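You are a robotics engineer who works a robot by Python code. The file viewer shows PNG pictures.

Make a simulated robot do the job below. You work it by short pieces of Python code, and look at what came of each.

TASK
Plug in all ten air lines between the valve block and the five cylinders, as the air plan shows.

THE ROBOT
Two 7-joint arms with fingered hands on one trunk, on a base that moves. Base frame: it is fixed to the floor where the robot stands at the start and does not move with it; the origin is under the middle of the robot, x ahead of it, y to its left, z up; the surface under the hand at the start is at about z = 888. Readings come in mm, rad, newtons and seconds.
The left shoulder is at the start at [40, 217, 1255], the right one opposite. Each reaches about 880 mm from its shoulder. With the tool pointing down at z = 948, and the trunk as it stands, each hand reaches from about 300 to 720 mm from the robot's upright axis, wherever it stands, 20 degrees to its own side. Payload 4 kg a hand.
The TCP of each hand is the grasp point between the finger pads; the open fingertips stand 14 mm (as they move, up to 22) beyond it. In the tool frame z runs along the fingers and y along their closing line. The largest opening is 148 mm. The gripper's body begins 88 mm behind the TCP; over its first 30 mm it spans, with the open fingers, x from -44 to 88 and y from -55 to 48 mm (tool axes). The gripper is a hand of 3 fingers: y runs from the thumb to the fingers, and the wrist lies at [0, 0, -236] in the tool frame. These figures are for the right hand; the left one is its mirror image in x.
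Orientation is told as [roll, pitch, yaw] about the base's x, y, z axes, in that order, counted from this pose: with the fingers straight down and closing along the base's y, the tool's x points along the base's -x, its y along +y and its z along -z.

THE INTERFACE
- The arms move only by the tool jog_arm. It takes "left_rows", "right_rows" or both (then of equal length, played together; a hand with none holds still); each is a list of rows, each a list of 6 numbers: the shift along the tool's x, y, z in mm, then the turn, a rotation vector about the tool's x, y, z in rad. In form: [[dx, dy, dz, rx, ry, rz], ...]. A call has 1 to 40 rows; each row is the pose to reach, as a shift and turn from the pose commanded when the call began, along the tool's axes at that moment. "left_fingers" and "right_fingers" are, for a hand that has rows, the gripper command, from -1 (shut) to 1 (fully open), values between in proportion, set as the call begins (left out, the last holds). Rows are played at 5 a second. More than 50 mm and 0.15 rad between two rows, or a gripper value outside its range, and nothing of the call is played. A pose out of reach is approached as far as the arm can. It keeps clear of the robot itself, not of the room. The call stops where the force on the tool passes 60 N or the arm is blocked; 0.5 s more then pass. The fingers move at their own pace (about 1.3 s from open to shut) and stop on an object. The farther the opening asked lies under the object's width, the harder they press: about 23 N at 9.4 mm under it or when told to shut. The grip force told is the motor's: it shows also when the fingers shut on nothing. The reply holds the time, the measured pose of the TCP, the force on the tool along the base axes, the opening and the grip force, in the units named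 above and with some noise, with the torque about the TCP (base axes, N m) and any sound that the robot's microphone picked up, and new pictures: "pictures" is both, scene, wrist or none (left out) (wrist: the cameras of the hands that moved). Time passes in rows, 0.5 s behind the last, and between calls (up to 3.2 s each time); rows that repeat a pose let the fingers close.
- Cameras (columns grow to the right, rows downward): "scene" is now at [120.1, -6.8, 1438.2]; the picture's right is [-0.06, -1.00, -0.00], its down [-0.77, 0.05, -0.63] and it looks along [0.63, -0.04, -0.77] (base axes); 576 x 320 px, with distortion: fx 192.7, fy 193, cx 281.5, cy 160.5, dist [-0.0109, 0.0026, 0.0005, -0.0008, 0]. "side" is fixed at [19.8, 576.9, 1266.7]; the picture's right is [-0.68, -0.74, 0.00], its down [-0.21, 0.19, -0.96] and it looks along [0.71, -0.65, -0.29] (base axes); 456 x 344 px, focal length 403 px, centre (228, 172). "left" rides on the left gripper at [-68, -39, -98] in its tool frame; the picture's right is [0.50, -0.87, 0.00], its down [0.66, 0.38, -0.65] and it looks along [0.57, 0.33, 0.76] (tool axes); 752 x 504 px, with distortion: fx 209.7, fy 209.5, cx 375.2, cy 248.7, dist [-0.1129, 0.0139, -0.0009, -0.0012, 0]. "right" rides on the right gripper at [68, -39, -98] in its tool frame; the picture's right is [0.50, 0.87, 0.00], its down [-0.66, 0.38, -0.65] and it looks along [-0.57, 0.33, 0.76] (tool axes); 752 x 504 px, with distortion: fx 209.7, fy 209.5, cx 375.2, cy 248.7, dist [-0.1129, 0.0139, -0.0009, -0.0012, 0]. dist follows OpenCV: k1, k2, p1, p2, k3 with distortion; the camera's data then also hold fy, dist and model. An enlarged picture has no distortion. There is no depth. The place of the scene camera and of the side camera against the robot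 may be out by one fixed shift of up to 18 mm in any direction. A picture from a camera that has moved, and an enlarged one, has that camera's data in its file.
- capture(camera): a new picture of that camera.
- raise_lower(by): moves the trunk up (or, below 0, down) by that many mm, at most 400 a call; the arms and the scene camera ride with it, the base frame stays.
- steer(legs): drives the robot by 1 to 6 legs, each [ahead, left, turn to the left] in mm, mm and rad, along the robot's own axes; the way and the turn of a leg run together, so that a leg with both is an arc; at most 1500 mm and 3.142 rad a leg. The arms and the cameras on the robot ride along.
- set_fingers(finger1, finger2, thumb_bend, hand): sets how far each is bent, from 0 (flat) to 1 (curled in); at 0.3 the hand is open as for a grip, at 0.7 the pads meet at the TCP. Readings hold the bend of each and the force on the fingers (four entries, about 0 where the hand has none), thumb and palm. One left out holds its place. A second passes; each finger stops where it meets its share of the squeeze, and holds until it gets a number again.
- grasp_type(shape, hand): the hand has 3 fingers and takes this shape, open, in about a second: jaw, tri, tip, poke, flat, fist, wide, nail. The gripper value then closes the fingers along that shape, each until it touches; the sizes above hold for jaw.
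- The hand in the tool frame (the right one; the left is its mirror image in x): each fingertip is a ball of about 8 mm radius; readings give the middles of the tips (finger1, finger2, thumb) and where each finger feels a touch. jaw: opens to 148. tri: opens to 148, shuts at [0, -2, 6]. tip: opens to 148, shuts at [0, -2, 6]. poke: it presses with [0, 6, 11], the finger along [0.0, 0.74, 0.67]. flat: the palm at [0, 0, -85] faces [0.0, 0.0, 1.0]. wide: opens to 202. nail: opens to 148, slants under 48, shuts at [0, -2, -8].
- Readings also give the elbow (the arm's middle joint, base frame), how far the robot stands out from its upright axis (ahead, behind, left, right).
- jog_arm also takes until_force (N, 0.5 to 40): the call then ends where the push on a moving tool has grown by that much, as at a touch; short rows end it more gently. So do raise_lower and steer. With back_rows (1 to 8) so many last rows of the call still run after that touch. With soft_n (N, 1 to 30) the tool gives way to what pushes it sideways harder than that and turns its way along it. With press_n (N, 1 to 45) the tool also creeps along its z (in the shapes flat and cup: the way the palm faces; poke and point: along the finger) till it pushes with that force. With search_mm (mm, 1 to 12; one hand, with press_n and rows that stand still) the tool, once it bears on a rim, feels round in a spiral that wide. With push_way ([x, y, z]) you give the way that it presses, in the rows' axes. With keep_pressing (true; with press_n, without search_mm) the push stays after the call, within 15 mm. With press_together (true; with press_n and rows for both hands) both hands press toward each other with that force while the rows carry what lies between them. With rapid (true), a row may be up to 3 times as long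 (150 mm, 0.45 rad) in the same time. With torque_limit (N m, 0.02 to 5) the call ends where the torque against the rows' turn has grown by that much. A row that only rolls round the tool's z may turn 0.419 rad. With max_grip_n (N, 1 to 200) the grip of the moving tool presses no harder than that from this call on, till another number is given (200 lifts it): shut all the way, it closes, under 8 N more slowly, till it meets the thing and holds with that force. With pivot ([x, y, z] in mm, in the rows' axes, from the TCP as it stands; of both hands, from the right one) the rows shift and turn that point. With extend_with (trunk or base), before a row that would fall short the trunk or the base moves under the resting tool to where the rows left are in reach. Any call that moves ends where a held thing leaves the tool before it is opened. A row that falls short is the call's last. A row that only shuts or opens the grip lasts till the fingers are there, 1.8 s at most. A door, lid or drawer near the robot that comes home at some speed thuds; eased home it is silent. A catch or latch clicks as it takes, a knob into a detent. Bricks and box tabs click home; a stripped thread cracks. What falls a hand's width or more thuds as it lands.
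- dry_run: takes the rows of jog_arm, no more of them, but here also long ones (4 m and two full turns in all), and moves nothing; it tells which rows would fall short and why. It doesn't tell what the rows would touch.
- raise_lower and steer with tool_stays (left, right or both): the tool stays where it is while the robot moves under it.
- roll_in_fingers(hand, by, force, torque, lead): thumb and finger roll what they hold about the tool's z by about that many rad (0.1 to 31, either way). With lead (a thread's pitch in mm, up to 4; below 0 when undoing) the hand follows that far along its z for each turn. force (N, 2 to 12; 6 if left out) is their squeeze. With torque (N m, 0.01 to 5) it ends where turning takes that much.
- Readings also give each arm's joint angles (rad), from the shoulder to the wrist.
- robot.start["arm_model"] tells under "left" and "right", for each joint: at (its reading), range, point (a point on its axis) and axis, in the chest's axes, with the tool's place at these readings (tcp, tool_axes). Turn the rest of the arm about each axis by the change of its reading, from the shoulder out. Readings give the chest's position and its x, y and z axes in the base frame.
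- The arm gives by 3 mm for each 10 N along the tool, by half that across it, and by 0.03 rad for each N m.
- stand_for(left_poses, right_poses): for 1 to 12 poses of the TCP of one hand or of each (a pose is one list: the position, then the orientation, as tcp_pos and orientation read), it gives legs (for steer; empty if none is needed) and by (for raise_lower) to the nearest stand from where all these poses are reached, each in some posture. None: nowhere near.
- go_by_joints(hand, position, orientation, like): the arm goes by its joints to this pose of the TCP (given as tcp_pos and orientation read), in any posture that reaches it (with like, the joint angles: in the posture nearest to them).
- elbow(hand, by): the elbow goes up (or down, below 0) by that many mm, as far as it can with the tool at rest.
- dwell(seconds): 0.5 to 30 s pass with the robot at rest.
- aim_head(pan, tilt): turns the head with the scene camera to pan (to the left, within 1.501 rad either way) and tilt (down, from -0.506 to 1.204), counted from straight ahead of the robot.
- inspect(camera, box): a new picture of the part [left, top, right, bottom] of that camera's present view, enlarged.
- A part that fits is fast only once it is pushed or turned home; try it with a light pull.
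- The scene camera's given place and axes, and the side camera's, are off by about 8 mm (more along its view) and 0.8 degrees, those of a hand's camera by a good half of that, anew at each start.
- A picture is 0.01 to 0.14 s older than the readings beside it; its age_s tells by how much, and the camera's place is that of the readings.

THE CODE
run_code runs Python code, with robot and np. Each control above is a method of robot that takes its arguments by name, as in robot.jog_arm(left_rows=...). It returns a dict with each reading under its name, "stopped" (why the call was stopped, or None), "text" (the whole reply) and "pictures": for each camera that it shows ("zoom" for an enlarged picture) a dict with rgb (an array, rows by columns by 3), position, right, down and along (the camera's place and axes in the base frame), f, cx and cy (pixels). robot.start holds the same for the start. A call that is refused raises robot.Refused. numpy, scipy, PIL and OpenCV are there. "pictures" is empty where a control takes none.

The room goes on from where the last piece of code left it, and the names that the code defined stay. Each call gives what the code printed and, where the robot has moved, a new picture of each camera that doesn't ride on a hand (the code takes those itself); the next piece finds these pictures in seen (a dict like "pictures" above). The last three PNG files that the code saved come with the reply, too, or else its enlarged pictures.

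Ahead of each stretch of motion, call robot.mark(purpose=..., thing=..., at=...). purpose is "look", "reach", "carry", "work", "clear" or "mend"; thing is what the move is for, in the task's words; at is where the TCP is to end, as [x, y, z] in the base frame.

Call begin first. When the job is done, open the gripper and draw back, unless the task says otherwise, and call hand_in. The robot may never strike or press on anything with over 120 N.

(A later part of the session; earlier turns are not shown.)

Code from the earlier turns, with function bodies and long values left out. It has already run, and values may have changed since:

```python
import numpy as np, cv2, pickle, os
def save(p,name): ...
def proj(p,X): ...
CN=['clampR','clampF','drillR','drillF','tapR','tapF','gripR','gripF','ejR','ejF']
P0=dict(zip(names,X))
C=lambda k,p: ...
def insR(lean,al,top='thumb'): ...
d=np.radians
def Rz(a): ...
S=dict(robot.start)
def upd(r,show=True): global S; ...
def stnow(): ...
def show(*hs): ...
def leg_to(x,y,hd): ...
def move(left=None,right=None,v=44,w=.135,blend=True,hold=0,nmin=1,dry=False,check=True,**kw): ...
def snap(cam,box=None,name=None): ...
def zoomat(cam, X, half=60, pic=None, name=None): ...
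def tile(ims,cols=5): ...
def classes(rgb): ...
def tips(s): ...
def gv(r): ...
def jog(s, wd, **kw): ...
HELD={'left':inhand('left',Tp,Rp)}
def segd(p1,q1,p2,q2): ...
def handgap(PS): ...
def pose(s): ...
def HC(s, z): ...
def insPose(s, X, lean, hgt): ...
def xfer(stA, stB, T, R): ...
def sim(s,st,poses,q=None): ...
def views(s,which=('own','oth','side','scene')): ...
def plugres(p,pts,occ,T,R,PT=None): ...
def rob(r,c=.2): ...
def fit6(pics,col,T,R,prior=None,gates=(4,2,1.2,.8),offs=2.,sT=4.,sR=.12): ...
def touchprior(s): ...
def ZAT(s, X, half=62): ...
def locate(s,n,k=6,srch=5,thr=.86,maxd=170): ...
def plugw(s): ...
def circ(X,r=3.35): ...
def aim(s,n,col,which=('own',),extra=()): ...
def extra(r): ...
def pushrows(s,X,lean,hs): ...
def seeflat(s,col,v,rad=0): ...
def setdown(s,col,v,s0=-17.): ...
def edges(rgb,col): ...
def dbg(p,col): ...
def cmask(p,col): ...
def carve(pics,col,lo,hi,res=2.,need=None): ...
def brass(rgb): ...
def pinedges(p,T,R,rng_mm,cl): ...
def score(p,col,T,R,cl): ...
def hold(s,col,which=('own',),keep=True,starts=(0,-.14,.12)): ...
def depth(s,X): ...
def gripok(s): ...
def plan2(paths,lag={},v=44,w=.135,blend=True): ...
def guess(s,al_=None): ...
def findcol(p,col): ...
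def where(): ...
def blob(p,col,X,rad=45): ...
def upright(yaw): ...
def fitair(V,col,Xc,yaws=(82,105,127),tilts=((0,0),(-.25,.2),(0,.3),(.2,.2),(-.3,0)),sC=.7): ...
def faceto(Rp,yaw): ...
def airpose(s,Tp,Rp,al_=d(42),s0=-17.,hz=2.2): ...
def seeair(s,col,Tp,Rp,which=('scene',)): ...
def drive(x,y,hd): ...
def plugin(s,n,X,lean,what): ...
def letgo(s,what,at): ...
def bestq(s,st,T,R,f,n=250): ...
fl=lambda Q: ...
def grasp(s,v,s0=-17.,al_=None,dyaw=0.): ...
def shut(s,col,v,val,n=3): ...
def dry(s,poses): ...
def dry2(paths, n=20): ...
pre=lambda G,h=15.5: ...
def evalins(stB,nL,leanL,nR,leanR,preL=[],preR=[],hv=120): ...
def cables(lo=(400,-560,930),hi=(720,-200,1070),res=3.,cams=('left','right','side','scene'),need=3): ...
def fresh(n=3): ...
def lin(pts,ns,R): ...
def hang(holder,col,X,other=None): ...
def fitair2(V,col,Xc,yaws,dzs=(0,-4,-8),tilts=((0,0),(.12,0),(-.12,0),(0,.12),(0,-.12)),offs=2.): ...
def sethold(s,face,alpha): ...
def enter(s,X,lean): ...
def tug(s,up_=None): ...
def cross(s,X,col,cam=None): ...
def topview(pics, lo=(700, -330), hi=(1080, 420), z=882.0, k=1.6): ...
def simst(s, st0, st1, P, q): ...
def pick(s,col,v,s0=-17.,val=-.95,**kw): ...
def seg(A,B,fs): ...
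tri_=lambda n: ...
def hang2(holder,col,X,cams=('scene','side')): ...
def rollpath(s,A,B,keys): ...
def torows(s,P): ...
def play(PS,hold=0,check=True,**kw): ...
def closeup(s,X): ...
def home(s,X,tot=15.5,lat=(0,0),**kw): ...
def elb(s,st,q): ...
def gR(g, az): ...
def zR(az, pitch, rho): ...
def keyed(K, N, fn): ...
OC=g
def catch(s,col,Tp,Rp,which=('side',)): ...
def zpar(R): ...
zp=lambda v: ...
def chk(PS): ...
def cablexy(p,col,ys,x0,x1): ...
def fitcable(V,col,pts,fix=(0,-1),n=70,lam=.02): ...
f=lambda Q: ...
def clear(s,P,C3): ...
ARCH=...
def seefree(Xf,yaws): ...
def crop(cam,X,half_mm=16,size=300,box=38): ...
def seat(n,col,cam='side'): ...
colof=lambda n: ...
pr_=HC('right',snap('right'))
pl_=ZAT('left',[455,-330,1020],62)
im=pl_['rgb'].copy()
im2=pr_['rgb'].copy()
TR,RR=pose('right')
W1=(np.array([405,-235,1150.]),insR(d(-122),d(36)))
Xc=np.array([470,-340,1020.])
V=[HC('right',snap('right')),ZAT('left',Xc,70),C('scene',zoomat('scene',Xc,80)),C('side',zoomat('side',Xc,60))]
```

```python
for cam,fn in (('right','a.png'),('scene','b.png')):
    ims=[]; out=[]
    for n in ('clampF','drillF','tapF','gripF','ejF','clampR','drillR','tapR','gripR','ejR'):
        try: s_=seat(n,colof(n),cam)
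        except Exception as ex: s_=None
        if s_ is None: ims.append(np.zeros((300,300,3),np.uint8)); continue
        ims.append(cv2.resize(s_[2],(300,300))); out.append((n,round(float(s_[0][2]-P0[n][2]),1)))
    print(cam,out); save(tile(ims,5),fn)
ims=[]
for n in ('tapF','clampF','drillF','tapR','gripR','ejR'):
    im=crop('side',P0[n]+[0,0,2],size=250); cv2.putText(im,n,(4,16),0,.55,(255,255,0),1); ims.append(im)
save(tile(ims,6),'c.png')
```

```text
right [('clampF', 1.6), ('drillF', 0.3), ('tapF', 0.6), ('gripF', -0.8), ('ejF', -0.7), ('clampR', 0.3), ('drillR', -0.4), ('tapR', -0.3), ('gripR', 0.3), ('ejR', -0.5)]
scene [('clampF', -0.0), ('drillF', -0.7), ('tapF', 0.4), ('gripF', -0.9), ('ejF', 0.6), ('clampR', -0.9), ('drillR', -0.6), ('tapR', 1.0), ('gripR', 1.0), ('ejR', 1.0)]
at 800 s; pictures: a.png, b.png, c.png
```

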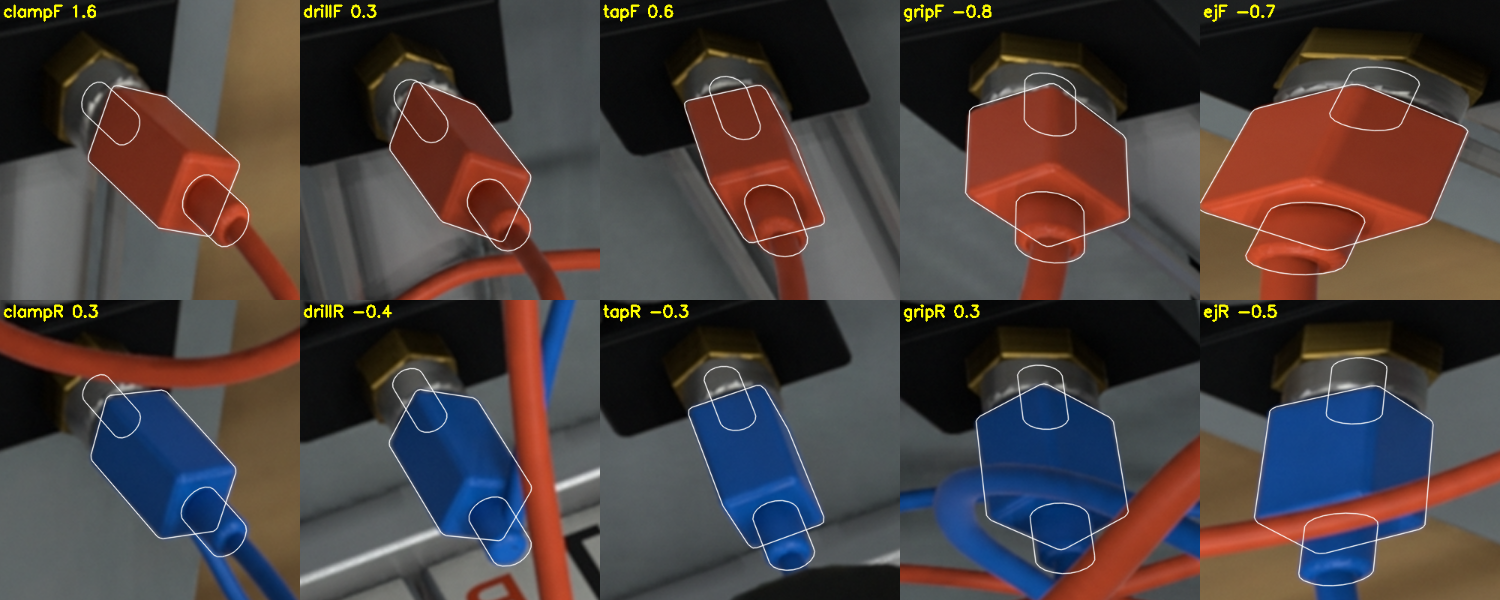

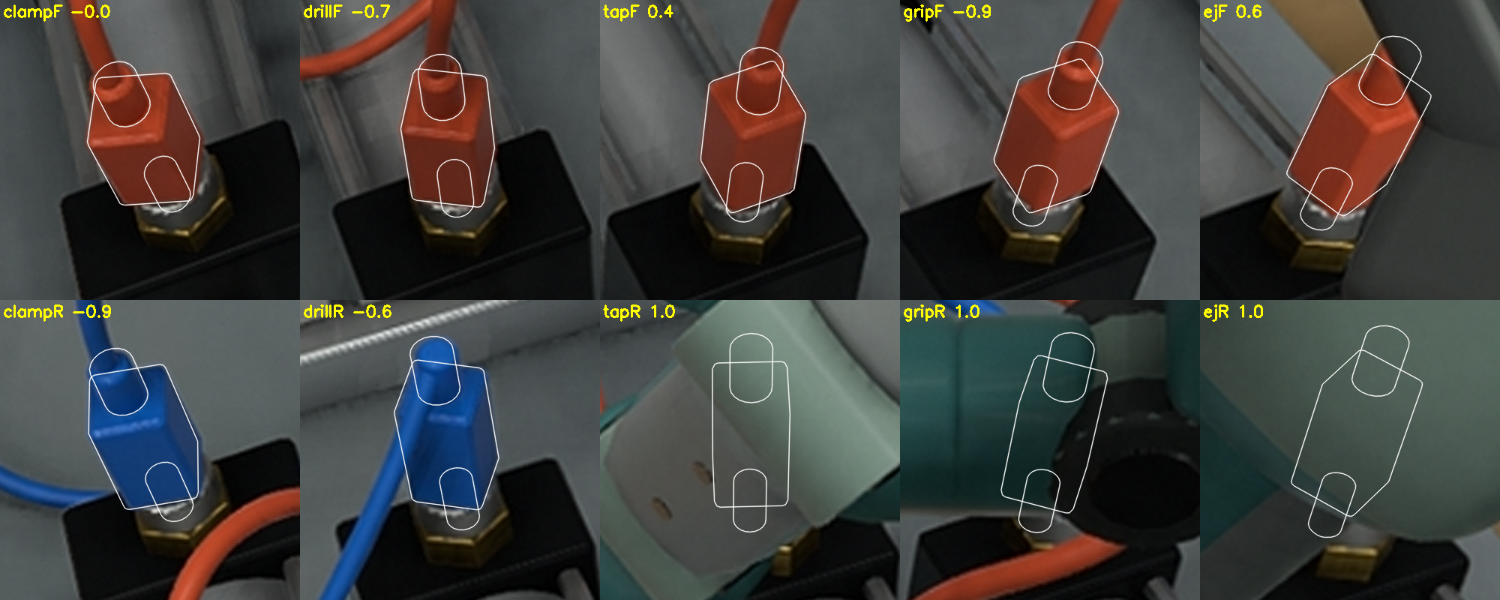

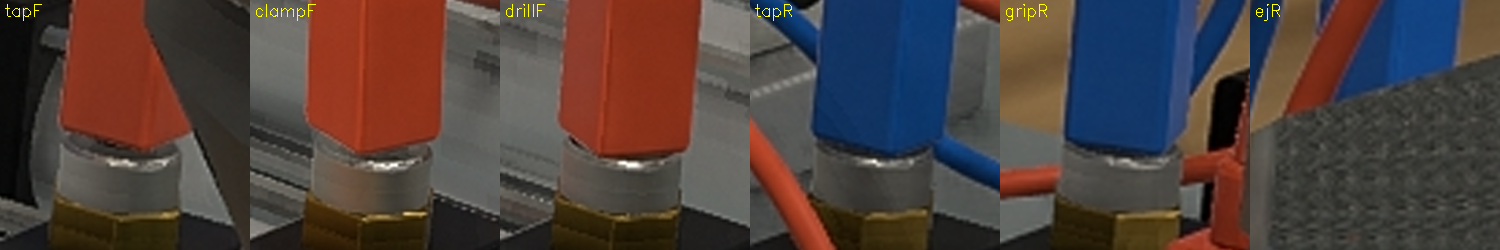

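```python
def track(V,col,start,dir0,n=16,step=12.):
    # follow a cable step by step through several views
    from scipy.ndimage import map_coordinates as mc
    DT=[cv2.distanceTransform((classes(p['rgb'])[col]<=0).astype(np.uint8),cv2.DIST_L2,3) for p in V]
    def cost(Xs):
        cs=[]
        for p,D in zip(V,DT):
            uv=np.nan_to_num(proj(p,Xs)); Hh,W=D.shape; ok=(uv[:,0]>0)&(uv[:,1]>0)&(uv[:,0]<W-1)&(uv[:,1]<Hh-1); sc_=p['f']/((Xs-p['position'])@p['along'])
            cs.append(np.where(ok,np.minimum(mc(D,[uv[:,1].clip(0,Hh-1),uv[:,0].clip(0,W-1)],order=1)/sc_,4),2))
        return np.sum(cs,0)
    rng=np.random.default_rng(0); B=[(0.,[np.array(start,float)],np.array(dir0,float))]
    for k in range(n):
        N_=[]
        for c,P,dv in B:
            D=dv+rng.normal(size=(60,3))*.28; D/=np.linalg.norm(D,axis=1)[:,None]
            cc=cost(P[-1]+D*step)+cost(P[-1]+D*step/2)+6*(1-D@dv)
            N_+=[(c+cc[i],P+[P[-1]+D[i]*step],D[i]) for i in np.argsort(cc)[:6]]
        N_.sort(key=lambda o:o[0]); B=N_[:60]
    return np.array(B[0][1])
Xc=np.array([470,-330,1020.])
V=[ZAT('right',Xc,130),ZAT('left',Xc,80),C('scene',zoomat('scene',Xc,80)),C('side',zoomat('side',Xc,60))]
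TC=track(V,'o',P0['tapF']+[0,0,35],[0,0,1],16); print(TC.round())
ims=[]
for p in V:
    im=p['rgb'].copy()
    for u in proj(p,TC): 
        if np.all(np.abs(u)<3000): cv2.circle(im,(int(u[0]),int(u[1])),2,(0,255,0),-1)
    ims.append(cv2.resize(im,(600,400)))
save(tile(ims,2),'a.png')
Xc=np.array([480,-200,1040.]); V2=[ZAT('right',Xc,130),ZAT('left',Xc,90),C('scene',zoomat('scene',Xc,80)),C('side',zoomat('side',Xc,70))]
DC=track(V2,'o',P0['drillF']+[0,0,35],[0,0,1],14); print(DC.round())
```

```text
[[ 453. -299.  978.]
 [ 452. -301.  990.]
 [ 451. -303. 1002.]
 [ 447. -305. 1013.]
 [ 443. -306. 1024.]
 [ 439. -308. 1035.]
 [ 435. -311. 1046.]
 [ 429. -316. 1056.]
 [ 422. -320. 1065.]
 [ 420. -330. 1069.]
 [ 426. -341. 1071.]
 [ 432. -351. 1072.]
 [ 439. -361. 1072.]
 [ 447. -370. 1071.]
 [ 456. -377. 1068.]
 [ 467. -383. 1069.]
 [ 477. -388. 1066.]]
[[ 456. -200.  978.]
 [ 456. -199.  990.]
 [ 456. -202. 1002.]
 [ 461. -206. 1012.]
 [ 469. -211. 1019.]
 [ 478. -215. 1026.]
 [ 486. -218. 1034.]
 [ 493. -221. 1043.]
 [ 498. -224. 1054.]
 [ 503. -229. 1063.]
 [ 510. -233. 1072.]
 [ 518. -238. 1080.]
 [ 525. -241. 1089.]
 [ 532. -245. 1098.]
 [ 540. -248. 1107.]]
at 800 s; pictures: a.png
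```

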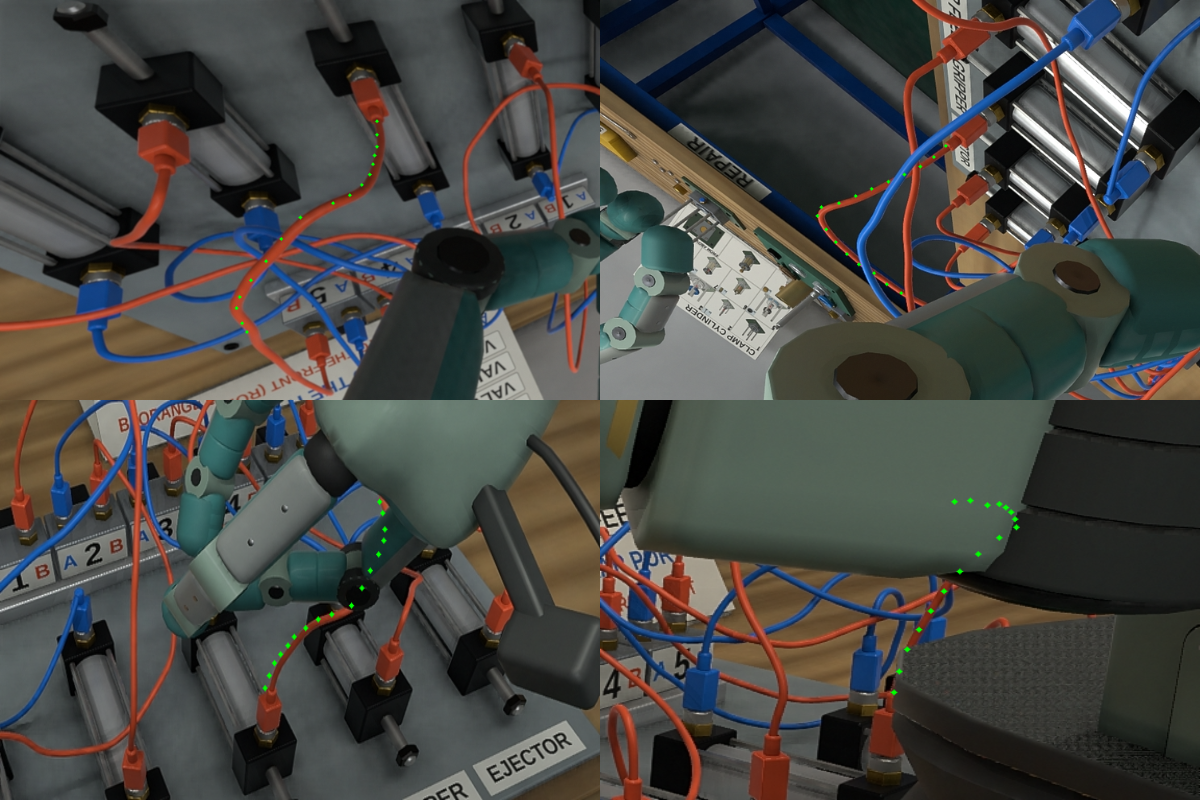

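```python
def fixpose(s,n,lean,al_,up_=1.0,s0=-18.5,hz=2.):
    return airpose(s,np.array(P0[n])+[0,0,up_],upright(d(lean)),al_=d(al_),s0=s0,hz=hz)
print(upright(d(180)).round(2))
st0=stnow()
for st in (st0,(st0[0]-60,st0[1]+20,st0[2],st0[3]),(st0[0]-100,st0[1]+10,d(-30),st0[3])):
    for le in (180,190,205):
        G=fixpose('right','tapF',le,50); Gp=(G[0]-50*G[1][:,2],G[1]); 
        Tc=xfer(st,st0,*pose('right')) if st is not st0 else pose('right')
        q,m,w=sim('right',st,[Tc,(Gp[0]+[-25,15,70],G[1]),Gp,G]); print(np.round(st,2),le,q.round(1),m,w,elb('right',st,q))
G=fixpose('right','tapF',182,50); Gp=(G[0]-50*G[1][:,2],G[1]); print(G[0],dry2({'right':[(Gp[0]+[-25,15,70],G[1]),Gp,G]},30))
GL=fixpose('left','clampF',69,40); GLp=(GL[0]-50*GL[1][:,2],GL[1]); print(sim('left',st0,[pose('left'),(GLp[0]+[10,30,70],GL[1]),GLp,GL]))
for nm,pt in (('cam',[-68,-39,-98]),('thumb knuckle',[0,-62,-45]),('palm',[0,-55,-100]),('F2',[54,32,-35]),('F2 joint',[39,22,-9]),('F1',[-54,32,-35])): print(nm,(GL[0]+GL[1]@pt).round(),np.linalg.norm(OC-(GL[0]+GL[1]@pt),axis=1).min().round(),np.linalg.norm(ARCH-(GL[0]+GL[1]@pt),axis=1).min().round())
```

```text
[[ 0. -0. -1.]
 [ 0. -1.  0.]
 [-1. -0.  0.]]
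[  96.7   -81.5    -0.37 1206.2 ] 180 [ 1.5  0.5 -2.1  2.5  0.9 -2.   2.5] 0.0 343.3 [ 298. -569. 1187.]
[  96.7   -81.5    -0.37 1206.2 ] 190 [ 1.5  0.7 -2.   2.5  0.7 -1.6  2.1] 0.0 346.2 [ 249. -606. 1181.]
[  96.7   -81.5    -0.37 1206.2 ] 205 [ 1.5  0.9 -1.9  2.5  0.7 -1.1  1.5] 0.0 238.5 [ 186. -637. 1170.]
[  36.7   -61.5    -0.37 1206.2 ] 180 [ 1.6  0.6 -2.   2.5  0.8 -1.6  2.2] 0.0 166.3 [ 222. -563. 1196.]
[  36.7   -61.5    -0.37 1206.2 ] 190 [ 1.5  0.7 -1.9  2.4  0.7 -1.3  1.9] 0.0 149.8 [ 184. -590. 1186.]
[  36.7   -61.5    -0.37 1206.2 ] 205 [ 1.5  0.9 -1.8  2.3  0.8 -0.9  1.3] 0.0 53.1 [ 138. -613. 1175.]
[  -3.3   -71.5    -0.52 1206.2 ] 180 [ 1.6  0.4 -2.   2.2  0.8 -1.4  2.1] 0.0 0.0 [ 171. -547. 1205.]
[  -3.3   -71.5    -0.52 1206.2 ] 190 [ 1.5  0.5 -1.9  2.2  0.8 -1.2  1.7] 0.05 0.0 [ 141. -571. 1189.]
[  -3.3   -71.5    -0.52 1206.2 ] 205 [ 1.5  0.6 -1.8  2.1  0.9 -0.8  1.2] 0.14 0.0 [ 108. -592. 1172.]
[ 442.06 -299.82  960.36] ({'right hand would fall short': 'row 3, 4, 5, 6, 7, 8, 9, 10, 11, 12, 13, 14, 15, 16, 17, 18, 19, 20, 21, 22, 23, 24, 25, 26, 27, 28, 29, 30 (row 3: joint 4 at its end (1 is at the shoulder); short by 11.0 mm and 0.105 rad; the last pose is in reach with the trunk moved by 100.0 mm; with extend_with the robot looks for a place from which the rows are in reach)'}, 'right hand would fall short: row 3, 4, 5, 6, 7, 8, 9, 10, 11, 12, 13, 14, 15, 16, 17, 18, 19, 20, 21, 22, 23, 24, 25, 26, 27, 28, 29, 30 (row 3: joint 4 at its end (1 is at the shoulder); short by 11.0 mm and 0.105 rad; the last pose is in reach with the trunk moved by 100.0 mm; with extend_with the robot looks for a place from which the rows are in reach)\nright fingertips at the last pose, as now bent (base frame): [[453.0, -283.0, 963.0], [453.0, -317.0, 962.0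], [441.0, -300.0, 956.0]]')
(array([ 1.28,  1.11, -1.47,  2.33, -1.77,  1.05,  2.41]), np.float64(0.18), np.float64(0.0))
cam [ 434.   22. 1012.] 124.0 164.0
thumb knuckle [491. -18. 957.] 78.0 100.0
palm [ 502.   10. 1003.] 112.0 120.0
F2 [ 514. -111. 1009.] 23.0 19.0
F2 joint [ 496. -114.  983.] 2.0 44.0
F1 [ 413.  -72. 1009.] 51.0 125.0
at 800 s; pictures: scene, side
```

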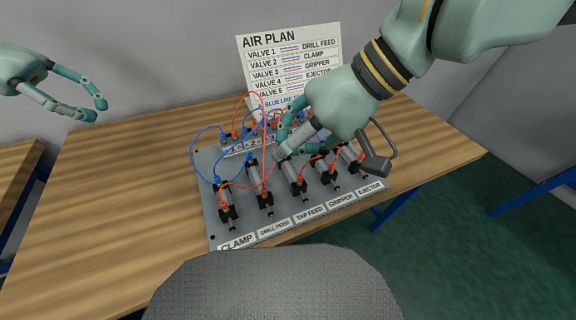

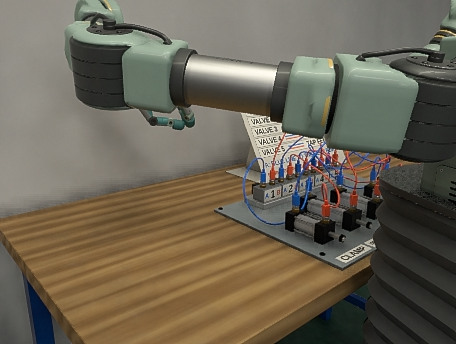

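```python
G1=fixpose('right','tapF',184,49); G2=fixpose('right','clampF',168,44)
def back(G,a,up_=0): 
    u=-G[1][:,2].copy(); u[2]=0; u/=np.linalg.norm(u); return (G[0]+a*u+[0,0,up_],G[1])
for x,y,hd in ((-40,-80,-21),(-40,-60,-30),(-60,-40,-30),(-60,-80,-35),(-90,-60,-25),(-60,-20,-40),(-100,-40,-35)):
    st=(x,y,d(hd),st0[3]); Tc=xfer(st,st0,*pose('right'))
    q,m,w=sim('right',st,[Tc,back(G1,50,45),G1]); q2,m2,w2=sim('right',st,[G1,back(G1,60,50),back(G2,60,50),G2],q)
    print((x,y,hd),Tc[0].round(),'tap',q.round(1),m,w,'clamp',q2.round(1),m2,w2,elb('right',st,q2),'left at',xfer(st,st0,*pose('left'))[0].round())
```

```text
(-40, -80, -21) [ 269. -231. 1150.] tap [ 1.6  0.5 -1.9  2.2  0.9 -1.4  2. ] 0.05 0.0 clamp [ 1.5 -0.2 -1.8  1.8  1.4 -2.   2.6] 0.08 0.0 [ 281. -337. 1188.] left at [ 551.   96. 1130.]
(-40, -60, -30) [ 241. -257. 1150.] tap [ 1.6  0.4 -1.9  2.   0.9 -1.2  1.8] 0.12 0.0 clamp [ 1.5 -0.3 -1.8  1.8  1.3 -1.9  2.4] 0.1 0.0 [ 244. -334. 1185.] left at [ 572.   22. 1130.]
(-60, -40, -30) [ 221. -237. 1150.] tap [ 1.5  0.4 -1.8  2.   0.9 -1.1  1.7] 0.15 0.0 clamp [ 1.5 -0.2 -1.8  1.7  1.3 -1.8  2.3] 0.16 0.0 [ 221. -328. 1187.] left at [ 552.   42. 1130.]
(-60, -80, -35) [ 203. -301. 1150.] tap [ 1.6  0.2 -1.9  1.9  0.9 -1.1  1.7] 0.15 0.0 clamp [ 1.5 -0.4 -1.8  1.6  1.3 -1.8  2.3] 0.0 10.7 [ 209. -327. 1183.] left at [ 556.  -52. 1130.]
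(-90, -60, -25) [ 207. -232. 1150.] tap [ 1.6  0.4 -1.9  1.9  0.9 -1.1  1.7] 0.15 0.0 clamp [ 1.5 -0.2 -1.8  1.6  1.3 -1.7  2.3] 0.18 0.0 [ 214. -326. 1189.] left at [ 512.   75. 1130.]
(-60, -20, -40) [ 183. -263. 1150.] tap [ 1.5  0.3 -1.8  1.8  0.9 -1.   1.4] 0.17 0.0 clamp [ 1.5 -0.3 -1.8  1.6  1.2 -1.6  2.1] 0.07 0.0 [ 179. -315. 1182.] left at [ 557.  -46. 1130.]
(-100, -40, -35) [ 163. -261. 1150.] tap [ 1.5  0.2 -1.8  1.7  0.9 -1.   1.5] 0.18 0.0 clamp [ 1.5 -0.3 -1.8  1.5  1.2 -1.6  2.1] 0.06 0.0 [ 165. -308. 1184.] left at [ 516.  -12. 1130.]
at 800 s; pictures: none, as the robot has not moved
```

```python
G1=fixpose('right','tapF',182,48)
robot.mark(purpose='mend',thing='orange plug in the tap feed front port, press it fully home',at=[float(x) for x in G1[0]])
r=upd(robot.steer(legs=[leg_to(-90,-60,d(-25))])); print(stnow(),pose('right')[0],pose('left')[0])
pth=[back(G1,95,70),back(G1,32,16)]
print(sim('right',stnow(),[pose('right')]+pth+[G1]))
r=move(right=pth,v=36,hold=2,right_fingers=gv(20)); show('right'); print(S['right_elbow'])
def seefixed(s,n,col,lean,up_=1.,extra=('side',)):
    Tp=np.array(P0[n])+[0,0,up_]; Rp=upright(d(lean))
    V=[ZAT(s,Tp-12*Rp[:,0],70)]+[C(c,zoomat(c,Tp,38 if c=='side' else 48)) for c in extra]
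    (T2,R2),e,ims,of=fit6(V,col,Tp,Rp,prior=lambda T,R:np.r_[R[:2,0]/.02,(T[2]-Tp[2])/.7],offs=2.,sT=3,sR=.15); print(n,T2-P0[n],'face yaw %.0f'%np.degrees(np.arctan2(R2[1,2],R2[0,2])),'rms %.2f'%e,of)
    tp=(tips(s)-T2)@R2; print('tips',tp.round(1).tolist(),'mid',((tp[0]+tp[1])/2).round(1)); return T2,R2,ims
T2,R2,ims=seefixed('right','tapF','o',180); save(np.hstack(ims),'a.png'); save(snap('right'),'b.png'); 
z_=ZAT('left',[430,-300,1010],70); save(z_ or snap('left'),'c.png')
```

```text
(-95.3, -58.1, -0.426, 1206.9) [ 204.59 -230.48 1148.39] [ 507.5    77.77 1130.08]
(array([ 1.58,  0.41, -1.89,  1.9 ,  0.91, -1.15,  1.76]), np.float64(0.11), np.float64(0.0))
right T [ 408.6 -300.6  978.7] F [-0.3, 0.0, 0.3] tq [0.02, 0.03, -0.03] w 24.3 gf 0.0 q [ 1.64  0.48 -1.89  2.09  0.94 -1.27  1.86]
   tips [[16.8, 11.1, 6.1], [-17.7, 9.6, 5.3], [0.4, -20.1, 6.3]] ff [0.1, 0.0, 0.0, 0.0, 0.1, 0.1] bend [0.64, 0.63, 0.63] []
t 804.9 base [-95.3, -58.1, -0.426] 1203.4
[100.1, -538.6, 1217.3]
tapF [ 1.64 -0.7   1.33] face yaw 179 rms 0.08 [-1.15 -0.4  -0.48]
tips [[-38.1, -16.7, 34.4], [-38.1, 17.9, 34.6], [-15.1, 1.0, 54.4]] mid [-38.1   0.6  34.5]
at 805 s; pictures: scene, side, a.png, b.png, c.png
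```

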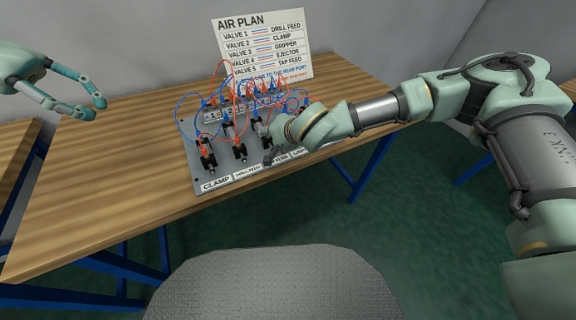

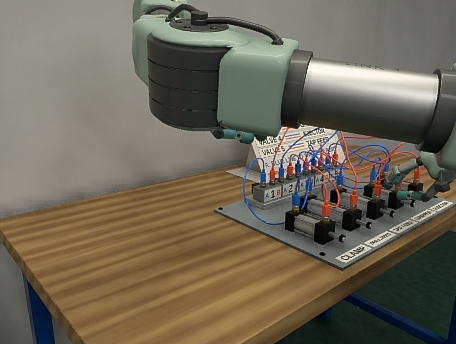

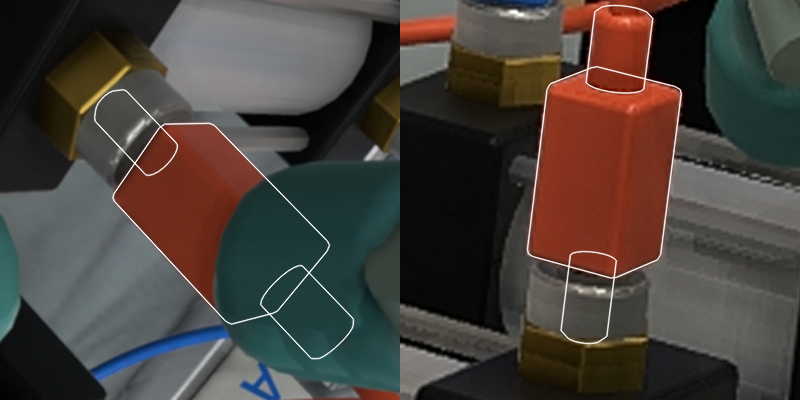

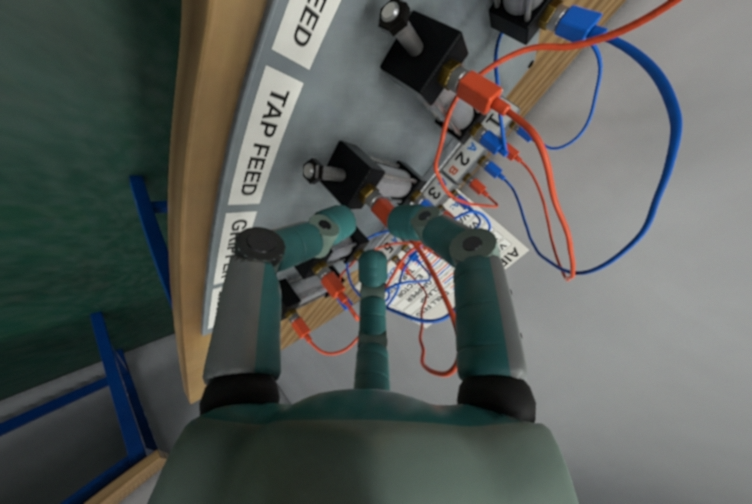

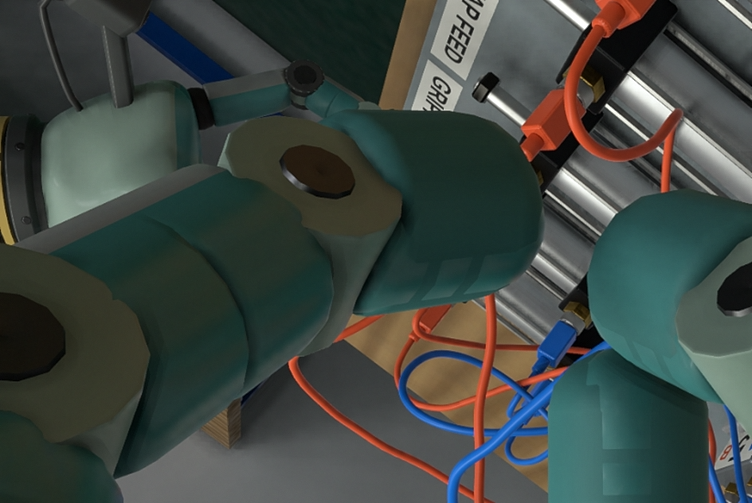

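```python
def repress(s,n,col,T2,R2,lean,al_):
    G=airpose(s,T2,R2,al_=d(al_),s0=-18.5,hz=2.)
    r=move(**{s:[G]},v=12,hold=1,until_force=4)
    if r.get('stopped'): return None
    T3,R3,ims=seefixed(s,n,col,lean); tp=(tips(s)-T3)@R3; mid=(tp[0]+tp[1])/2; dv=R3@(np.array([-18.5,0,0.8])-mid)
    if np.linalg.norm(dv)>4.5: print('off',dv); return ims
    r=jog(s,[dv]*4,**{s+'_fingers':-.95}); print('shut',S[s+'_finger forces'],S[s+'_ft_force'])
    if not gripok(s): return ims
    F=np.array(S[s+'_ft_force']); lat=np.array([F[0],F[1],0])*.15
    r=jog(s,[lat+[0,0,-z_] for z_ in (2,4,6,8,10,10)],until_force=17); print('press',S[s+'_ft_force'],S[s+'_finger forces'],r.get('heard'))
    HELD[s]=guess(s,d(al_)) if all(t is not None for t in S[s+'_touch']) else None
    return ims+[crop('side',P0[n]+[0,0,2],size=400)]
im0=crop('side',P0['tapF']+[0,0,2],size=400)
ims=repress('right','tapF','o',T2,R2,180,47); save(np.hstack((ims or [])+[im0]),'a.png'); save(snap('right'),'b.png'); save(C('side',zoomat('side',[430,-300,1000],60)),'c.png')
```

```text
tapF [ 1.65 -0.78  0.95] face yaw 179 rms 0.09 [-1.09 -0.47 -0.13]
tips [[-20.0, -15.5, -1.4], [-19.4, 19.0, 0.2], [2.8, 0.9, 19.9]] mid [-19.7   1.7  -0.6]
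shut [11.9, 11.2, 0.1, 0.0, 7.4, 0.1] [0.6, 0.6, 1.5]
press [-5.4, -1.4, 13.7] [20.2, 19.7, 0.0, 0.1, 13.4, 0.0] None
at 810 s; pictures: scene, side, a.png, b.png, c.png
```

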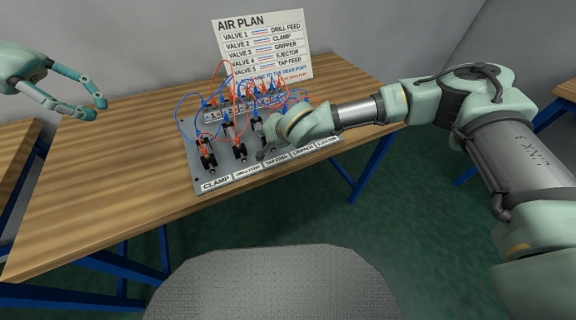

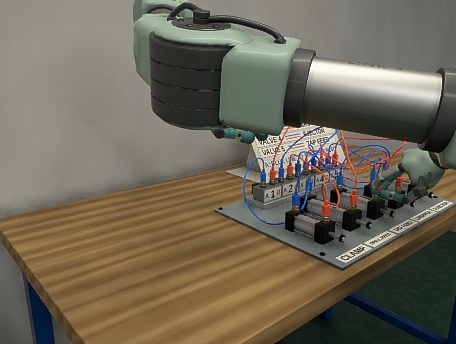

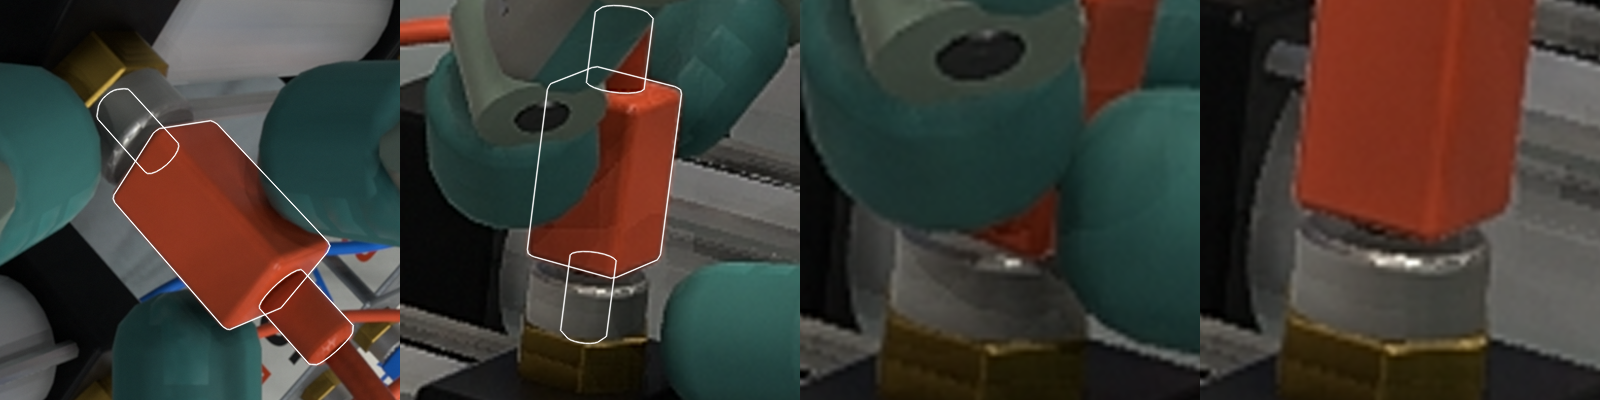

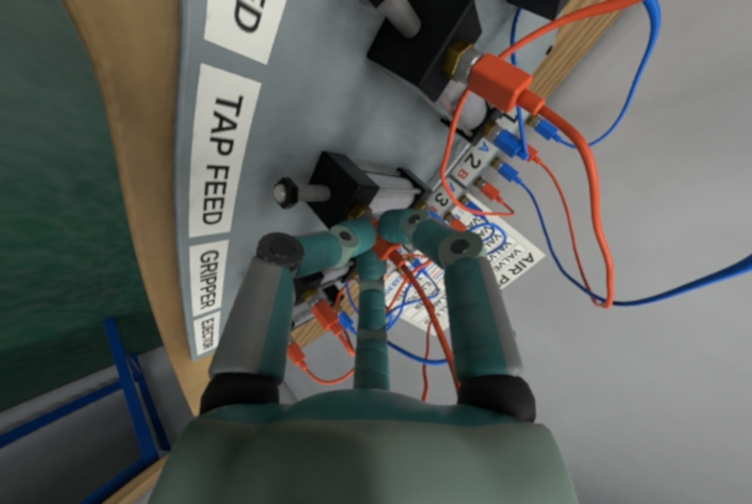

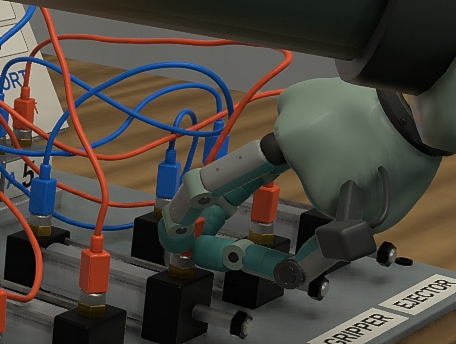

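```python
T,R=pose('right'); F=np.array(S['right_ft_force'])
robot.mark(purpose='clear',thing='tap feed front plug',at=[float(T[0]-34),float(T[1]),float(T[2]+18)])
e=np.array([F[0]*.15,F[1]*.15,(F[2]-4)*.5])
r=jog('right',[e*.6,e]); print(S['right_ft_force'],S['right_finger forces'])
letgo('right','tap feed front plug',[T[0]-34,T[1],T[2]+18]); show('right')
im=[crop('side',P0['tapF']+[0,0,2],size=400),crop('right',P0['tapF']+[0,0,8],half_mm=30,size=400)]
from PIL import Image
Image.fromarray(np.hstack(im)).save('a.png')
print(P0['tapF'],P0['clampF'],P0['drillF'])
print(G1[0],G2[0])
```

```text
[-2.3, -0.3, 7.9] [20.7, 19.7, 0.0, 0.1, 10.7, 0.1]
open [0.0, 0.0, 0.1, 0.0, 3.1, 0.1] [-2.2, -0.3, 1.9]
right T [ 440.2 -299.5  954.4] F [-2.2, -0.3, 1.9] tq [-0.02, -0.02, 0.0] w 7.1 gf 1.5 q [ 1.58  0.41 -1.88  1.93  0.94 -1.21  1.82]
   tips [[17.1, 9.6, 4.8], [-16.5, 10.1, 4.3], [0.2, -5.2, 1.2]] ff [0.0, 0.0, 0.1, 0.0, 3.1, 0.1] bend [0.64, 0.64, 0.68] [('right_touch', [None, None, [-3.8, -2.8, 8.6]])]
t 811.8 base [-95.2, -58.1, -0.426] 1204.1
[ 452.71 -299.45  942.93] [460.04 -99.62 942.93] [ 456.37 -199.53  942.93]
[ 441.99 -299.83  960.66] [449.45 -97.37 961.28]
at 812 s; pictures: scene, side, a.png
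```

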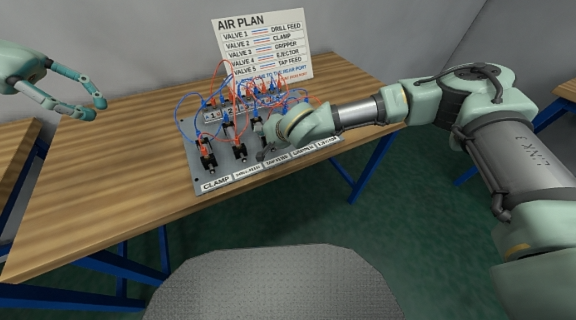

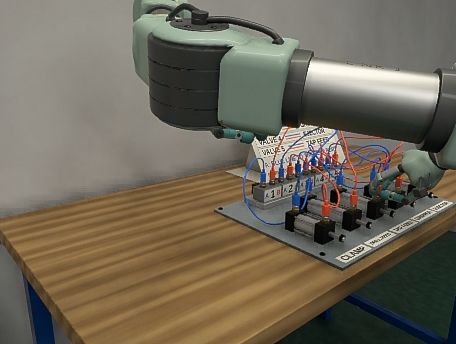

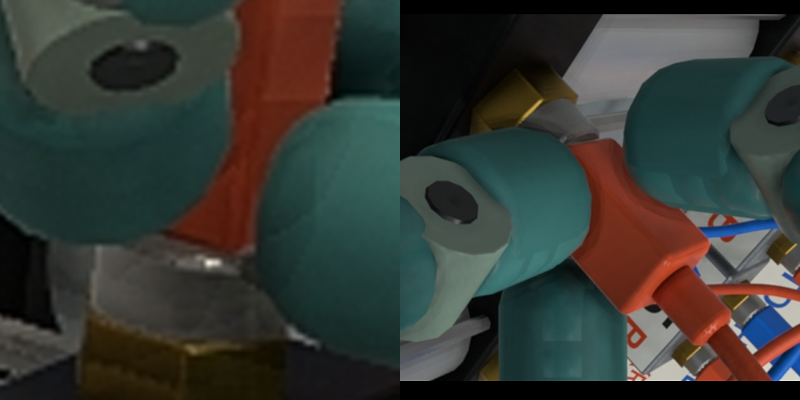

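```python
G1=pose('right'); G2=fixpose('right','clampF',164,44)
r=move(right=[back(G1,12,4),back(G1,32,16)],v=12,until_force=4); print(r.get('stopped')); show('right')
print(G2[0])
p=C('right',robot.capture(camera='right')['pictures']['right']) if False else robot.capture(camera='right')['pictures']['right']
Image.fromarray(p['rgb']).save('a.png')
z=robot.inspect(camera='side',box=[236,140,456,280])['pictures']['zoom']; Image.fromarray(z['rgb']).save('b.png')
```

```text
None
right T [ 410.4 -299.5  969.4] F [-0.2, -0.5, 0.4] tq [0.03, -0.02, 0.01] w 8.7 gf 0.0 q [ 1.61  0.46 -1.87  2.07  0.97 -1.31  1.89]
   tips [[17.3, 9.9, 6.2], [-16.5, 10.2, 6.8], [-0.3, -6.4, 2.1]] ff [0.1, 0.1, 0.1, 0.1, 0.0, 0.1] bend [0.64, 0.64, 0.68] []
t 813.7 base [-95.2, -58.1, -0.426] 1204.1
[449.63 -96.63 961.28]
at 814 s; pictures: scene, side, a.png, b.png
```

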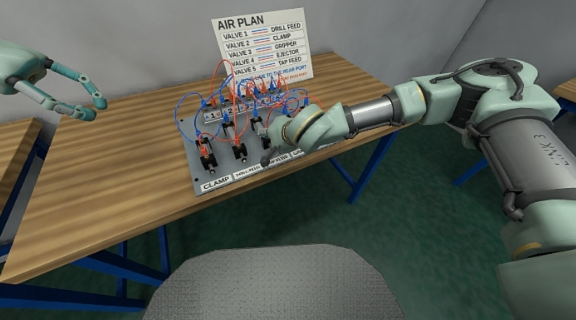

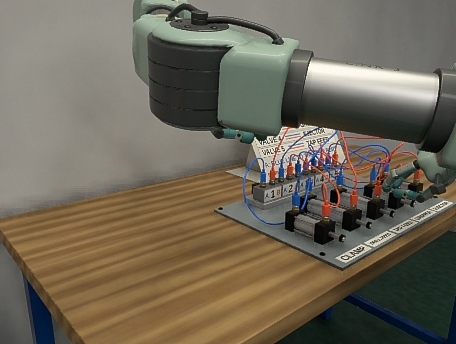

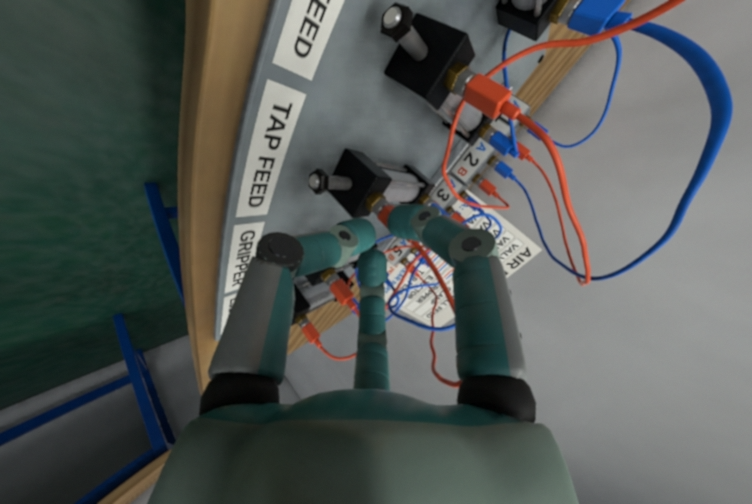

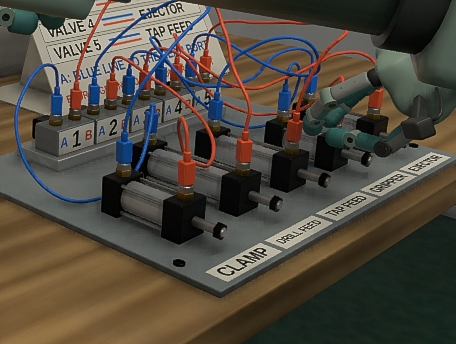

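```python
print(list(P0.keys()))
ims=[]
for n in ['clampF','drillF','tapF','clampR','drillR','tapR']:
    o=seat(n,colof(n),'side'); print(n,(o[0]-P0[n]).round(2)); ims.append(crop('side',P0[n]+[0,0,2],size=330))
Image.fromarray(np.vstack([np.hstack(ims[:3]),np.hstack(ims[3:])])).save('a.png')
```

```text
['1A', '1B', '2A', '2B', '3A', '3B', '4A', '4B', '5A', '5B', 'clampF', 'clampR', 'drillF', 'drillR', 'ejF', 'ejR', 'gripF', 'gripR', 'pin0', 'pin1', 'pin2', 'pin3', 'pin4', 'pin5', 's1', 'tapF', 'tapR', 'L1n', 'L3n', 'L4n', 'L6n', 'L2n', 'L5n', 'L1f', 'L2f', 'L3f', 'L4f', 'L5f', 'L6f']
clampF [0.45 0.49 1.04]
drillF [0.21 0.22 0.06]
tapF [-0.33 -0.36  0.42]
clampR [0.26 0.28 0.22]
drillR [-0.43 -0.47  0.31]
tapR [-0.37 -0.4   0.35]
at 814 s; pictures: a.png
```

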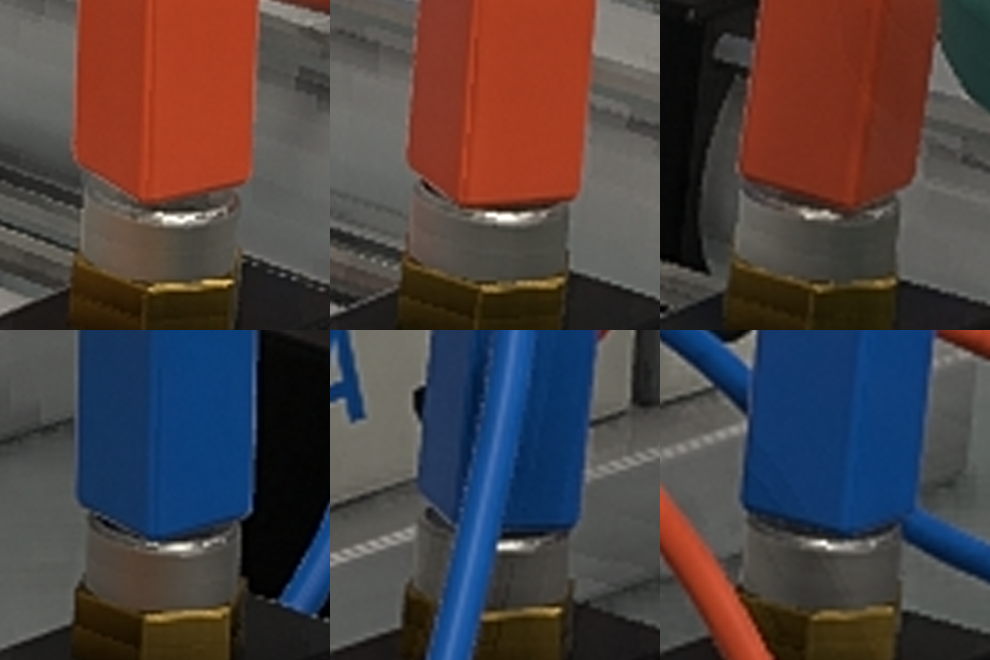

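```python
path=[back(G1,58,42),back(G2,66,48),back(G2,34,17)]
print([p[0] for p in path]); print(sim('right',stnow(),[pose('right')]+path+[G2]))
robot.mark(purpose='mend',thing='clamp front plug',at=[float(x) for x in G2[0]])
r=move(right=path,v=26,right_fingers=gv(20),hold=1); print(r and r.get('stopped')); show('right')
p=robot.capture(camera='right')['pictures']['right']; Image.fromarray(p['rgb']).save('a.png')
z=robot.inspect(camera='side',box=[236,140,456,280])['pictures']['zoom']; Image.fromarray(z['rgb']).save('b.png')
T2,R2,ims=seefixed('right','clampF','o',164); Image.fromarray(np.hstack(ims)).save('c.png')
```

```text
[array([ 382.52, -300.43,  996.4 ]), array([ 386.19,  -78.44, 1009.28]), array([416.95, -87.26, 978.28])]
(array([ 1.53, -0.23, -1.77,  1.57,  1.33, -1.81,  2.34]), np.float64(0.14), np.float64(0.0))
None
right T [415.9 -87.4 978.2] F [0.3, -0.9, 0.5] tq [0.02, 0.01, 0.02] w 23.4 gf 0.2 q [ 1.72 -0.26 -1.87  1.74  1.47 -1.78  2.55]
   tips [[17.7, 9.9, 5.4], [-16.5, 10.2, 6.8], [0.4, -19.7, 6.0]] ff [0.1, 0.0, 0.1, 0.1, 0.0, 0.0] bend [0.63, 0.64, 0.63] []
t 817.0 base [-95.3, -58.1, -0.426] 1202.6
clampF [ 0.55 -0.05  1.1 ] face yaw 160 rms 0.12 [-0.05  0.05 -0.2 ]
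tips [[-37.7, -14.4, 36.7], [-36.4, 19.6, 33.2], [-16.2, 3.9, 56.1]] mid [-37.    2.6  34.9]
at 817 s; pictures: scene, side, a.png, b.png, c.png
```

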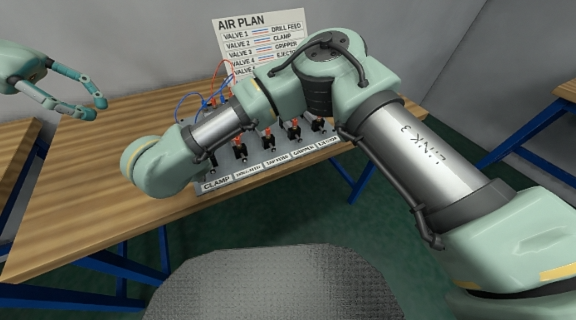

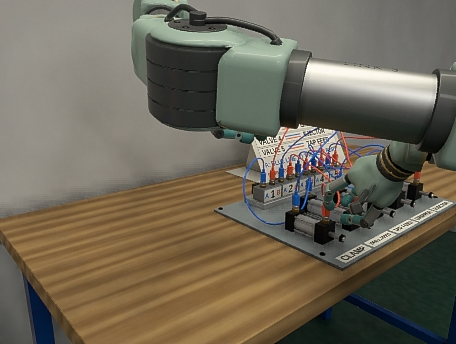

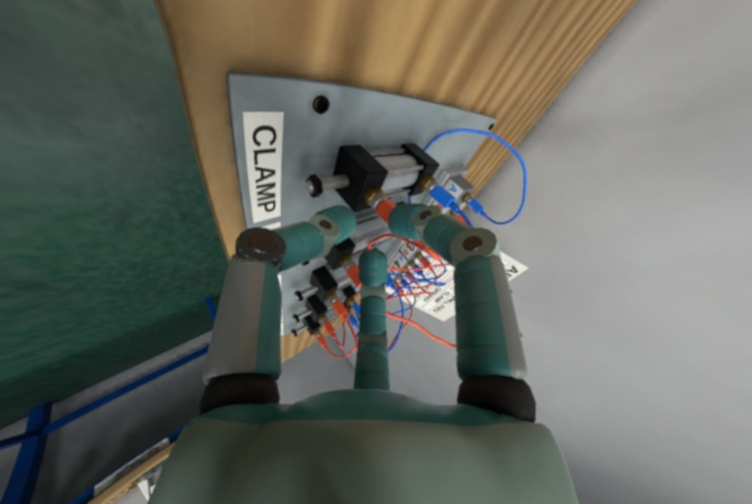

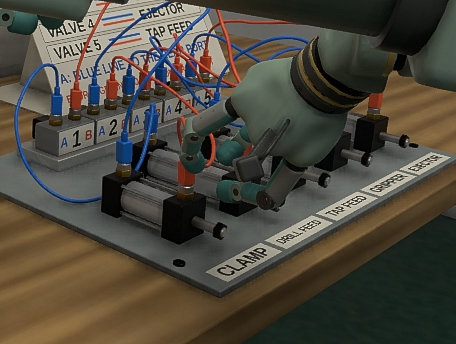

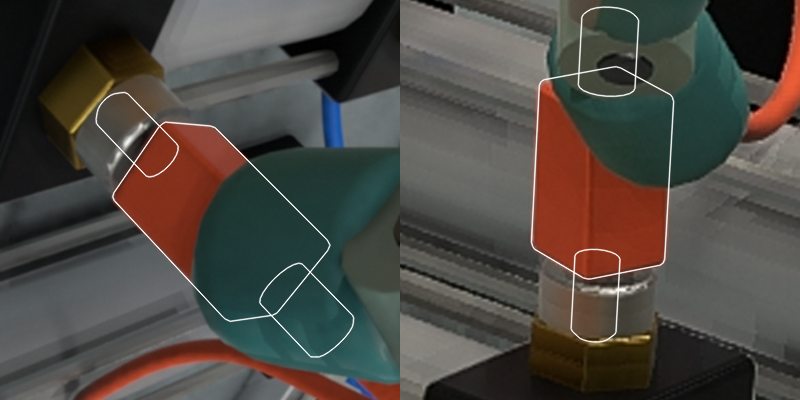

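```python
pz=C('right',robot.inspect(camera='right',box=[320,160,470,310])['pictures']['zoom'])
ps=C('side',robot.inspect(camera='side',box=[300,170,370,240])['pictures']['zoom'])
G=airpose('right',T2,R2,al_=d(44),s0=-18.5,hz=2.)
tp=np.array(S['right_fingertips']); 
out=[]
for p in (pz,ps):
    im=p['rgb'].copy()
    for X in tips('right'): 
        u=proj(p,X)[0]; cv2.circle(im,(int(u[0]),int(u[1])),5,(255,255,255),1)
    for X in (G[1]@tp.T).T+G[0]:
        u=proj(p,X)[0]; cv2.circle(im,(int(u[0]),int(u[1])),5,(255,255,0),2); print(X.round(0),u.round(0))
    out.append(im); print(im.shape)
Image.fromarray(out[0]).save('a.png'); Image.fromarray(cv2.resize(out[1],None,fx=2,fy=2,interpolation=cv2.INTER_CUBIC)).save('b.png')
```

```text
[467. -83. 964.] [424. 155.]
[ 456. -115.  964.] [343. 256.]
[441. -92. 944.] [277. 152.]
(503, 752, 3)
[467. -83. 964.] [148. 183.]
[ 456. -115.  964.] [215. 171.]
[441. -92. 944.] [211. 242.]
(344, 456, 3)
at 817 s; pictures: a.png, b.png
```

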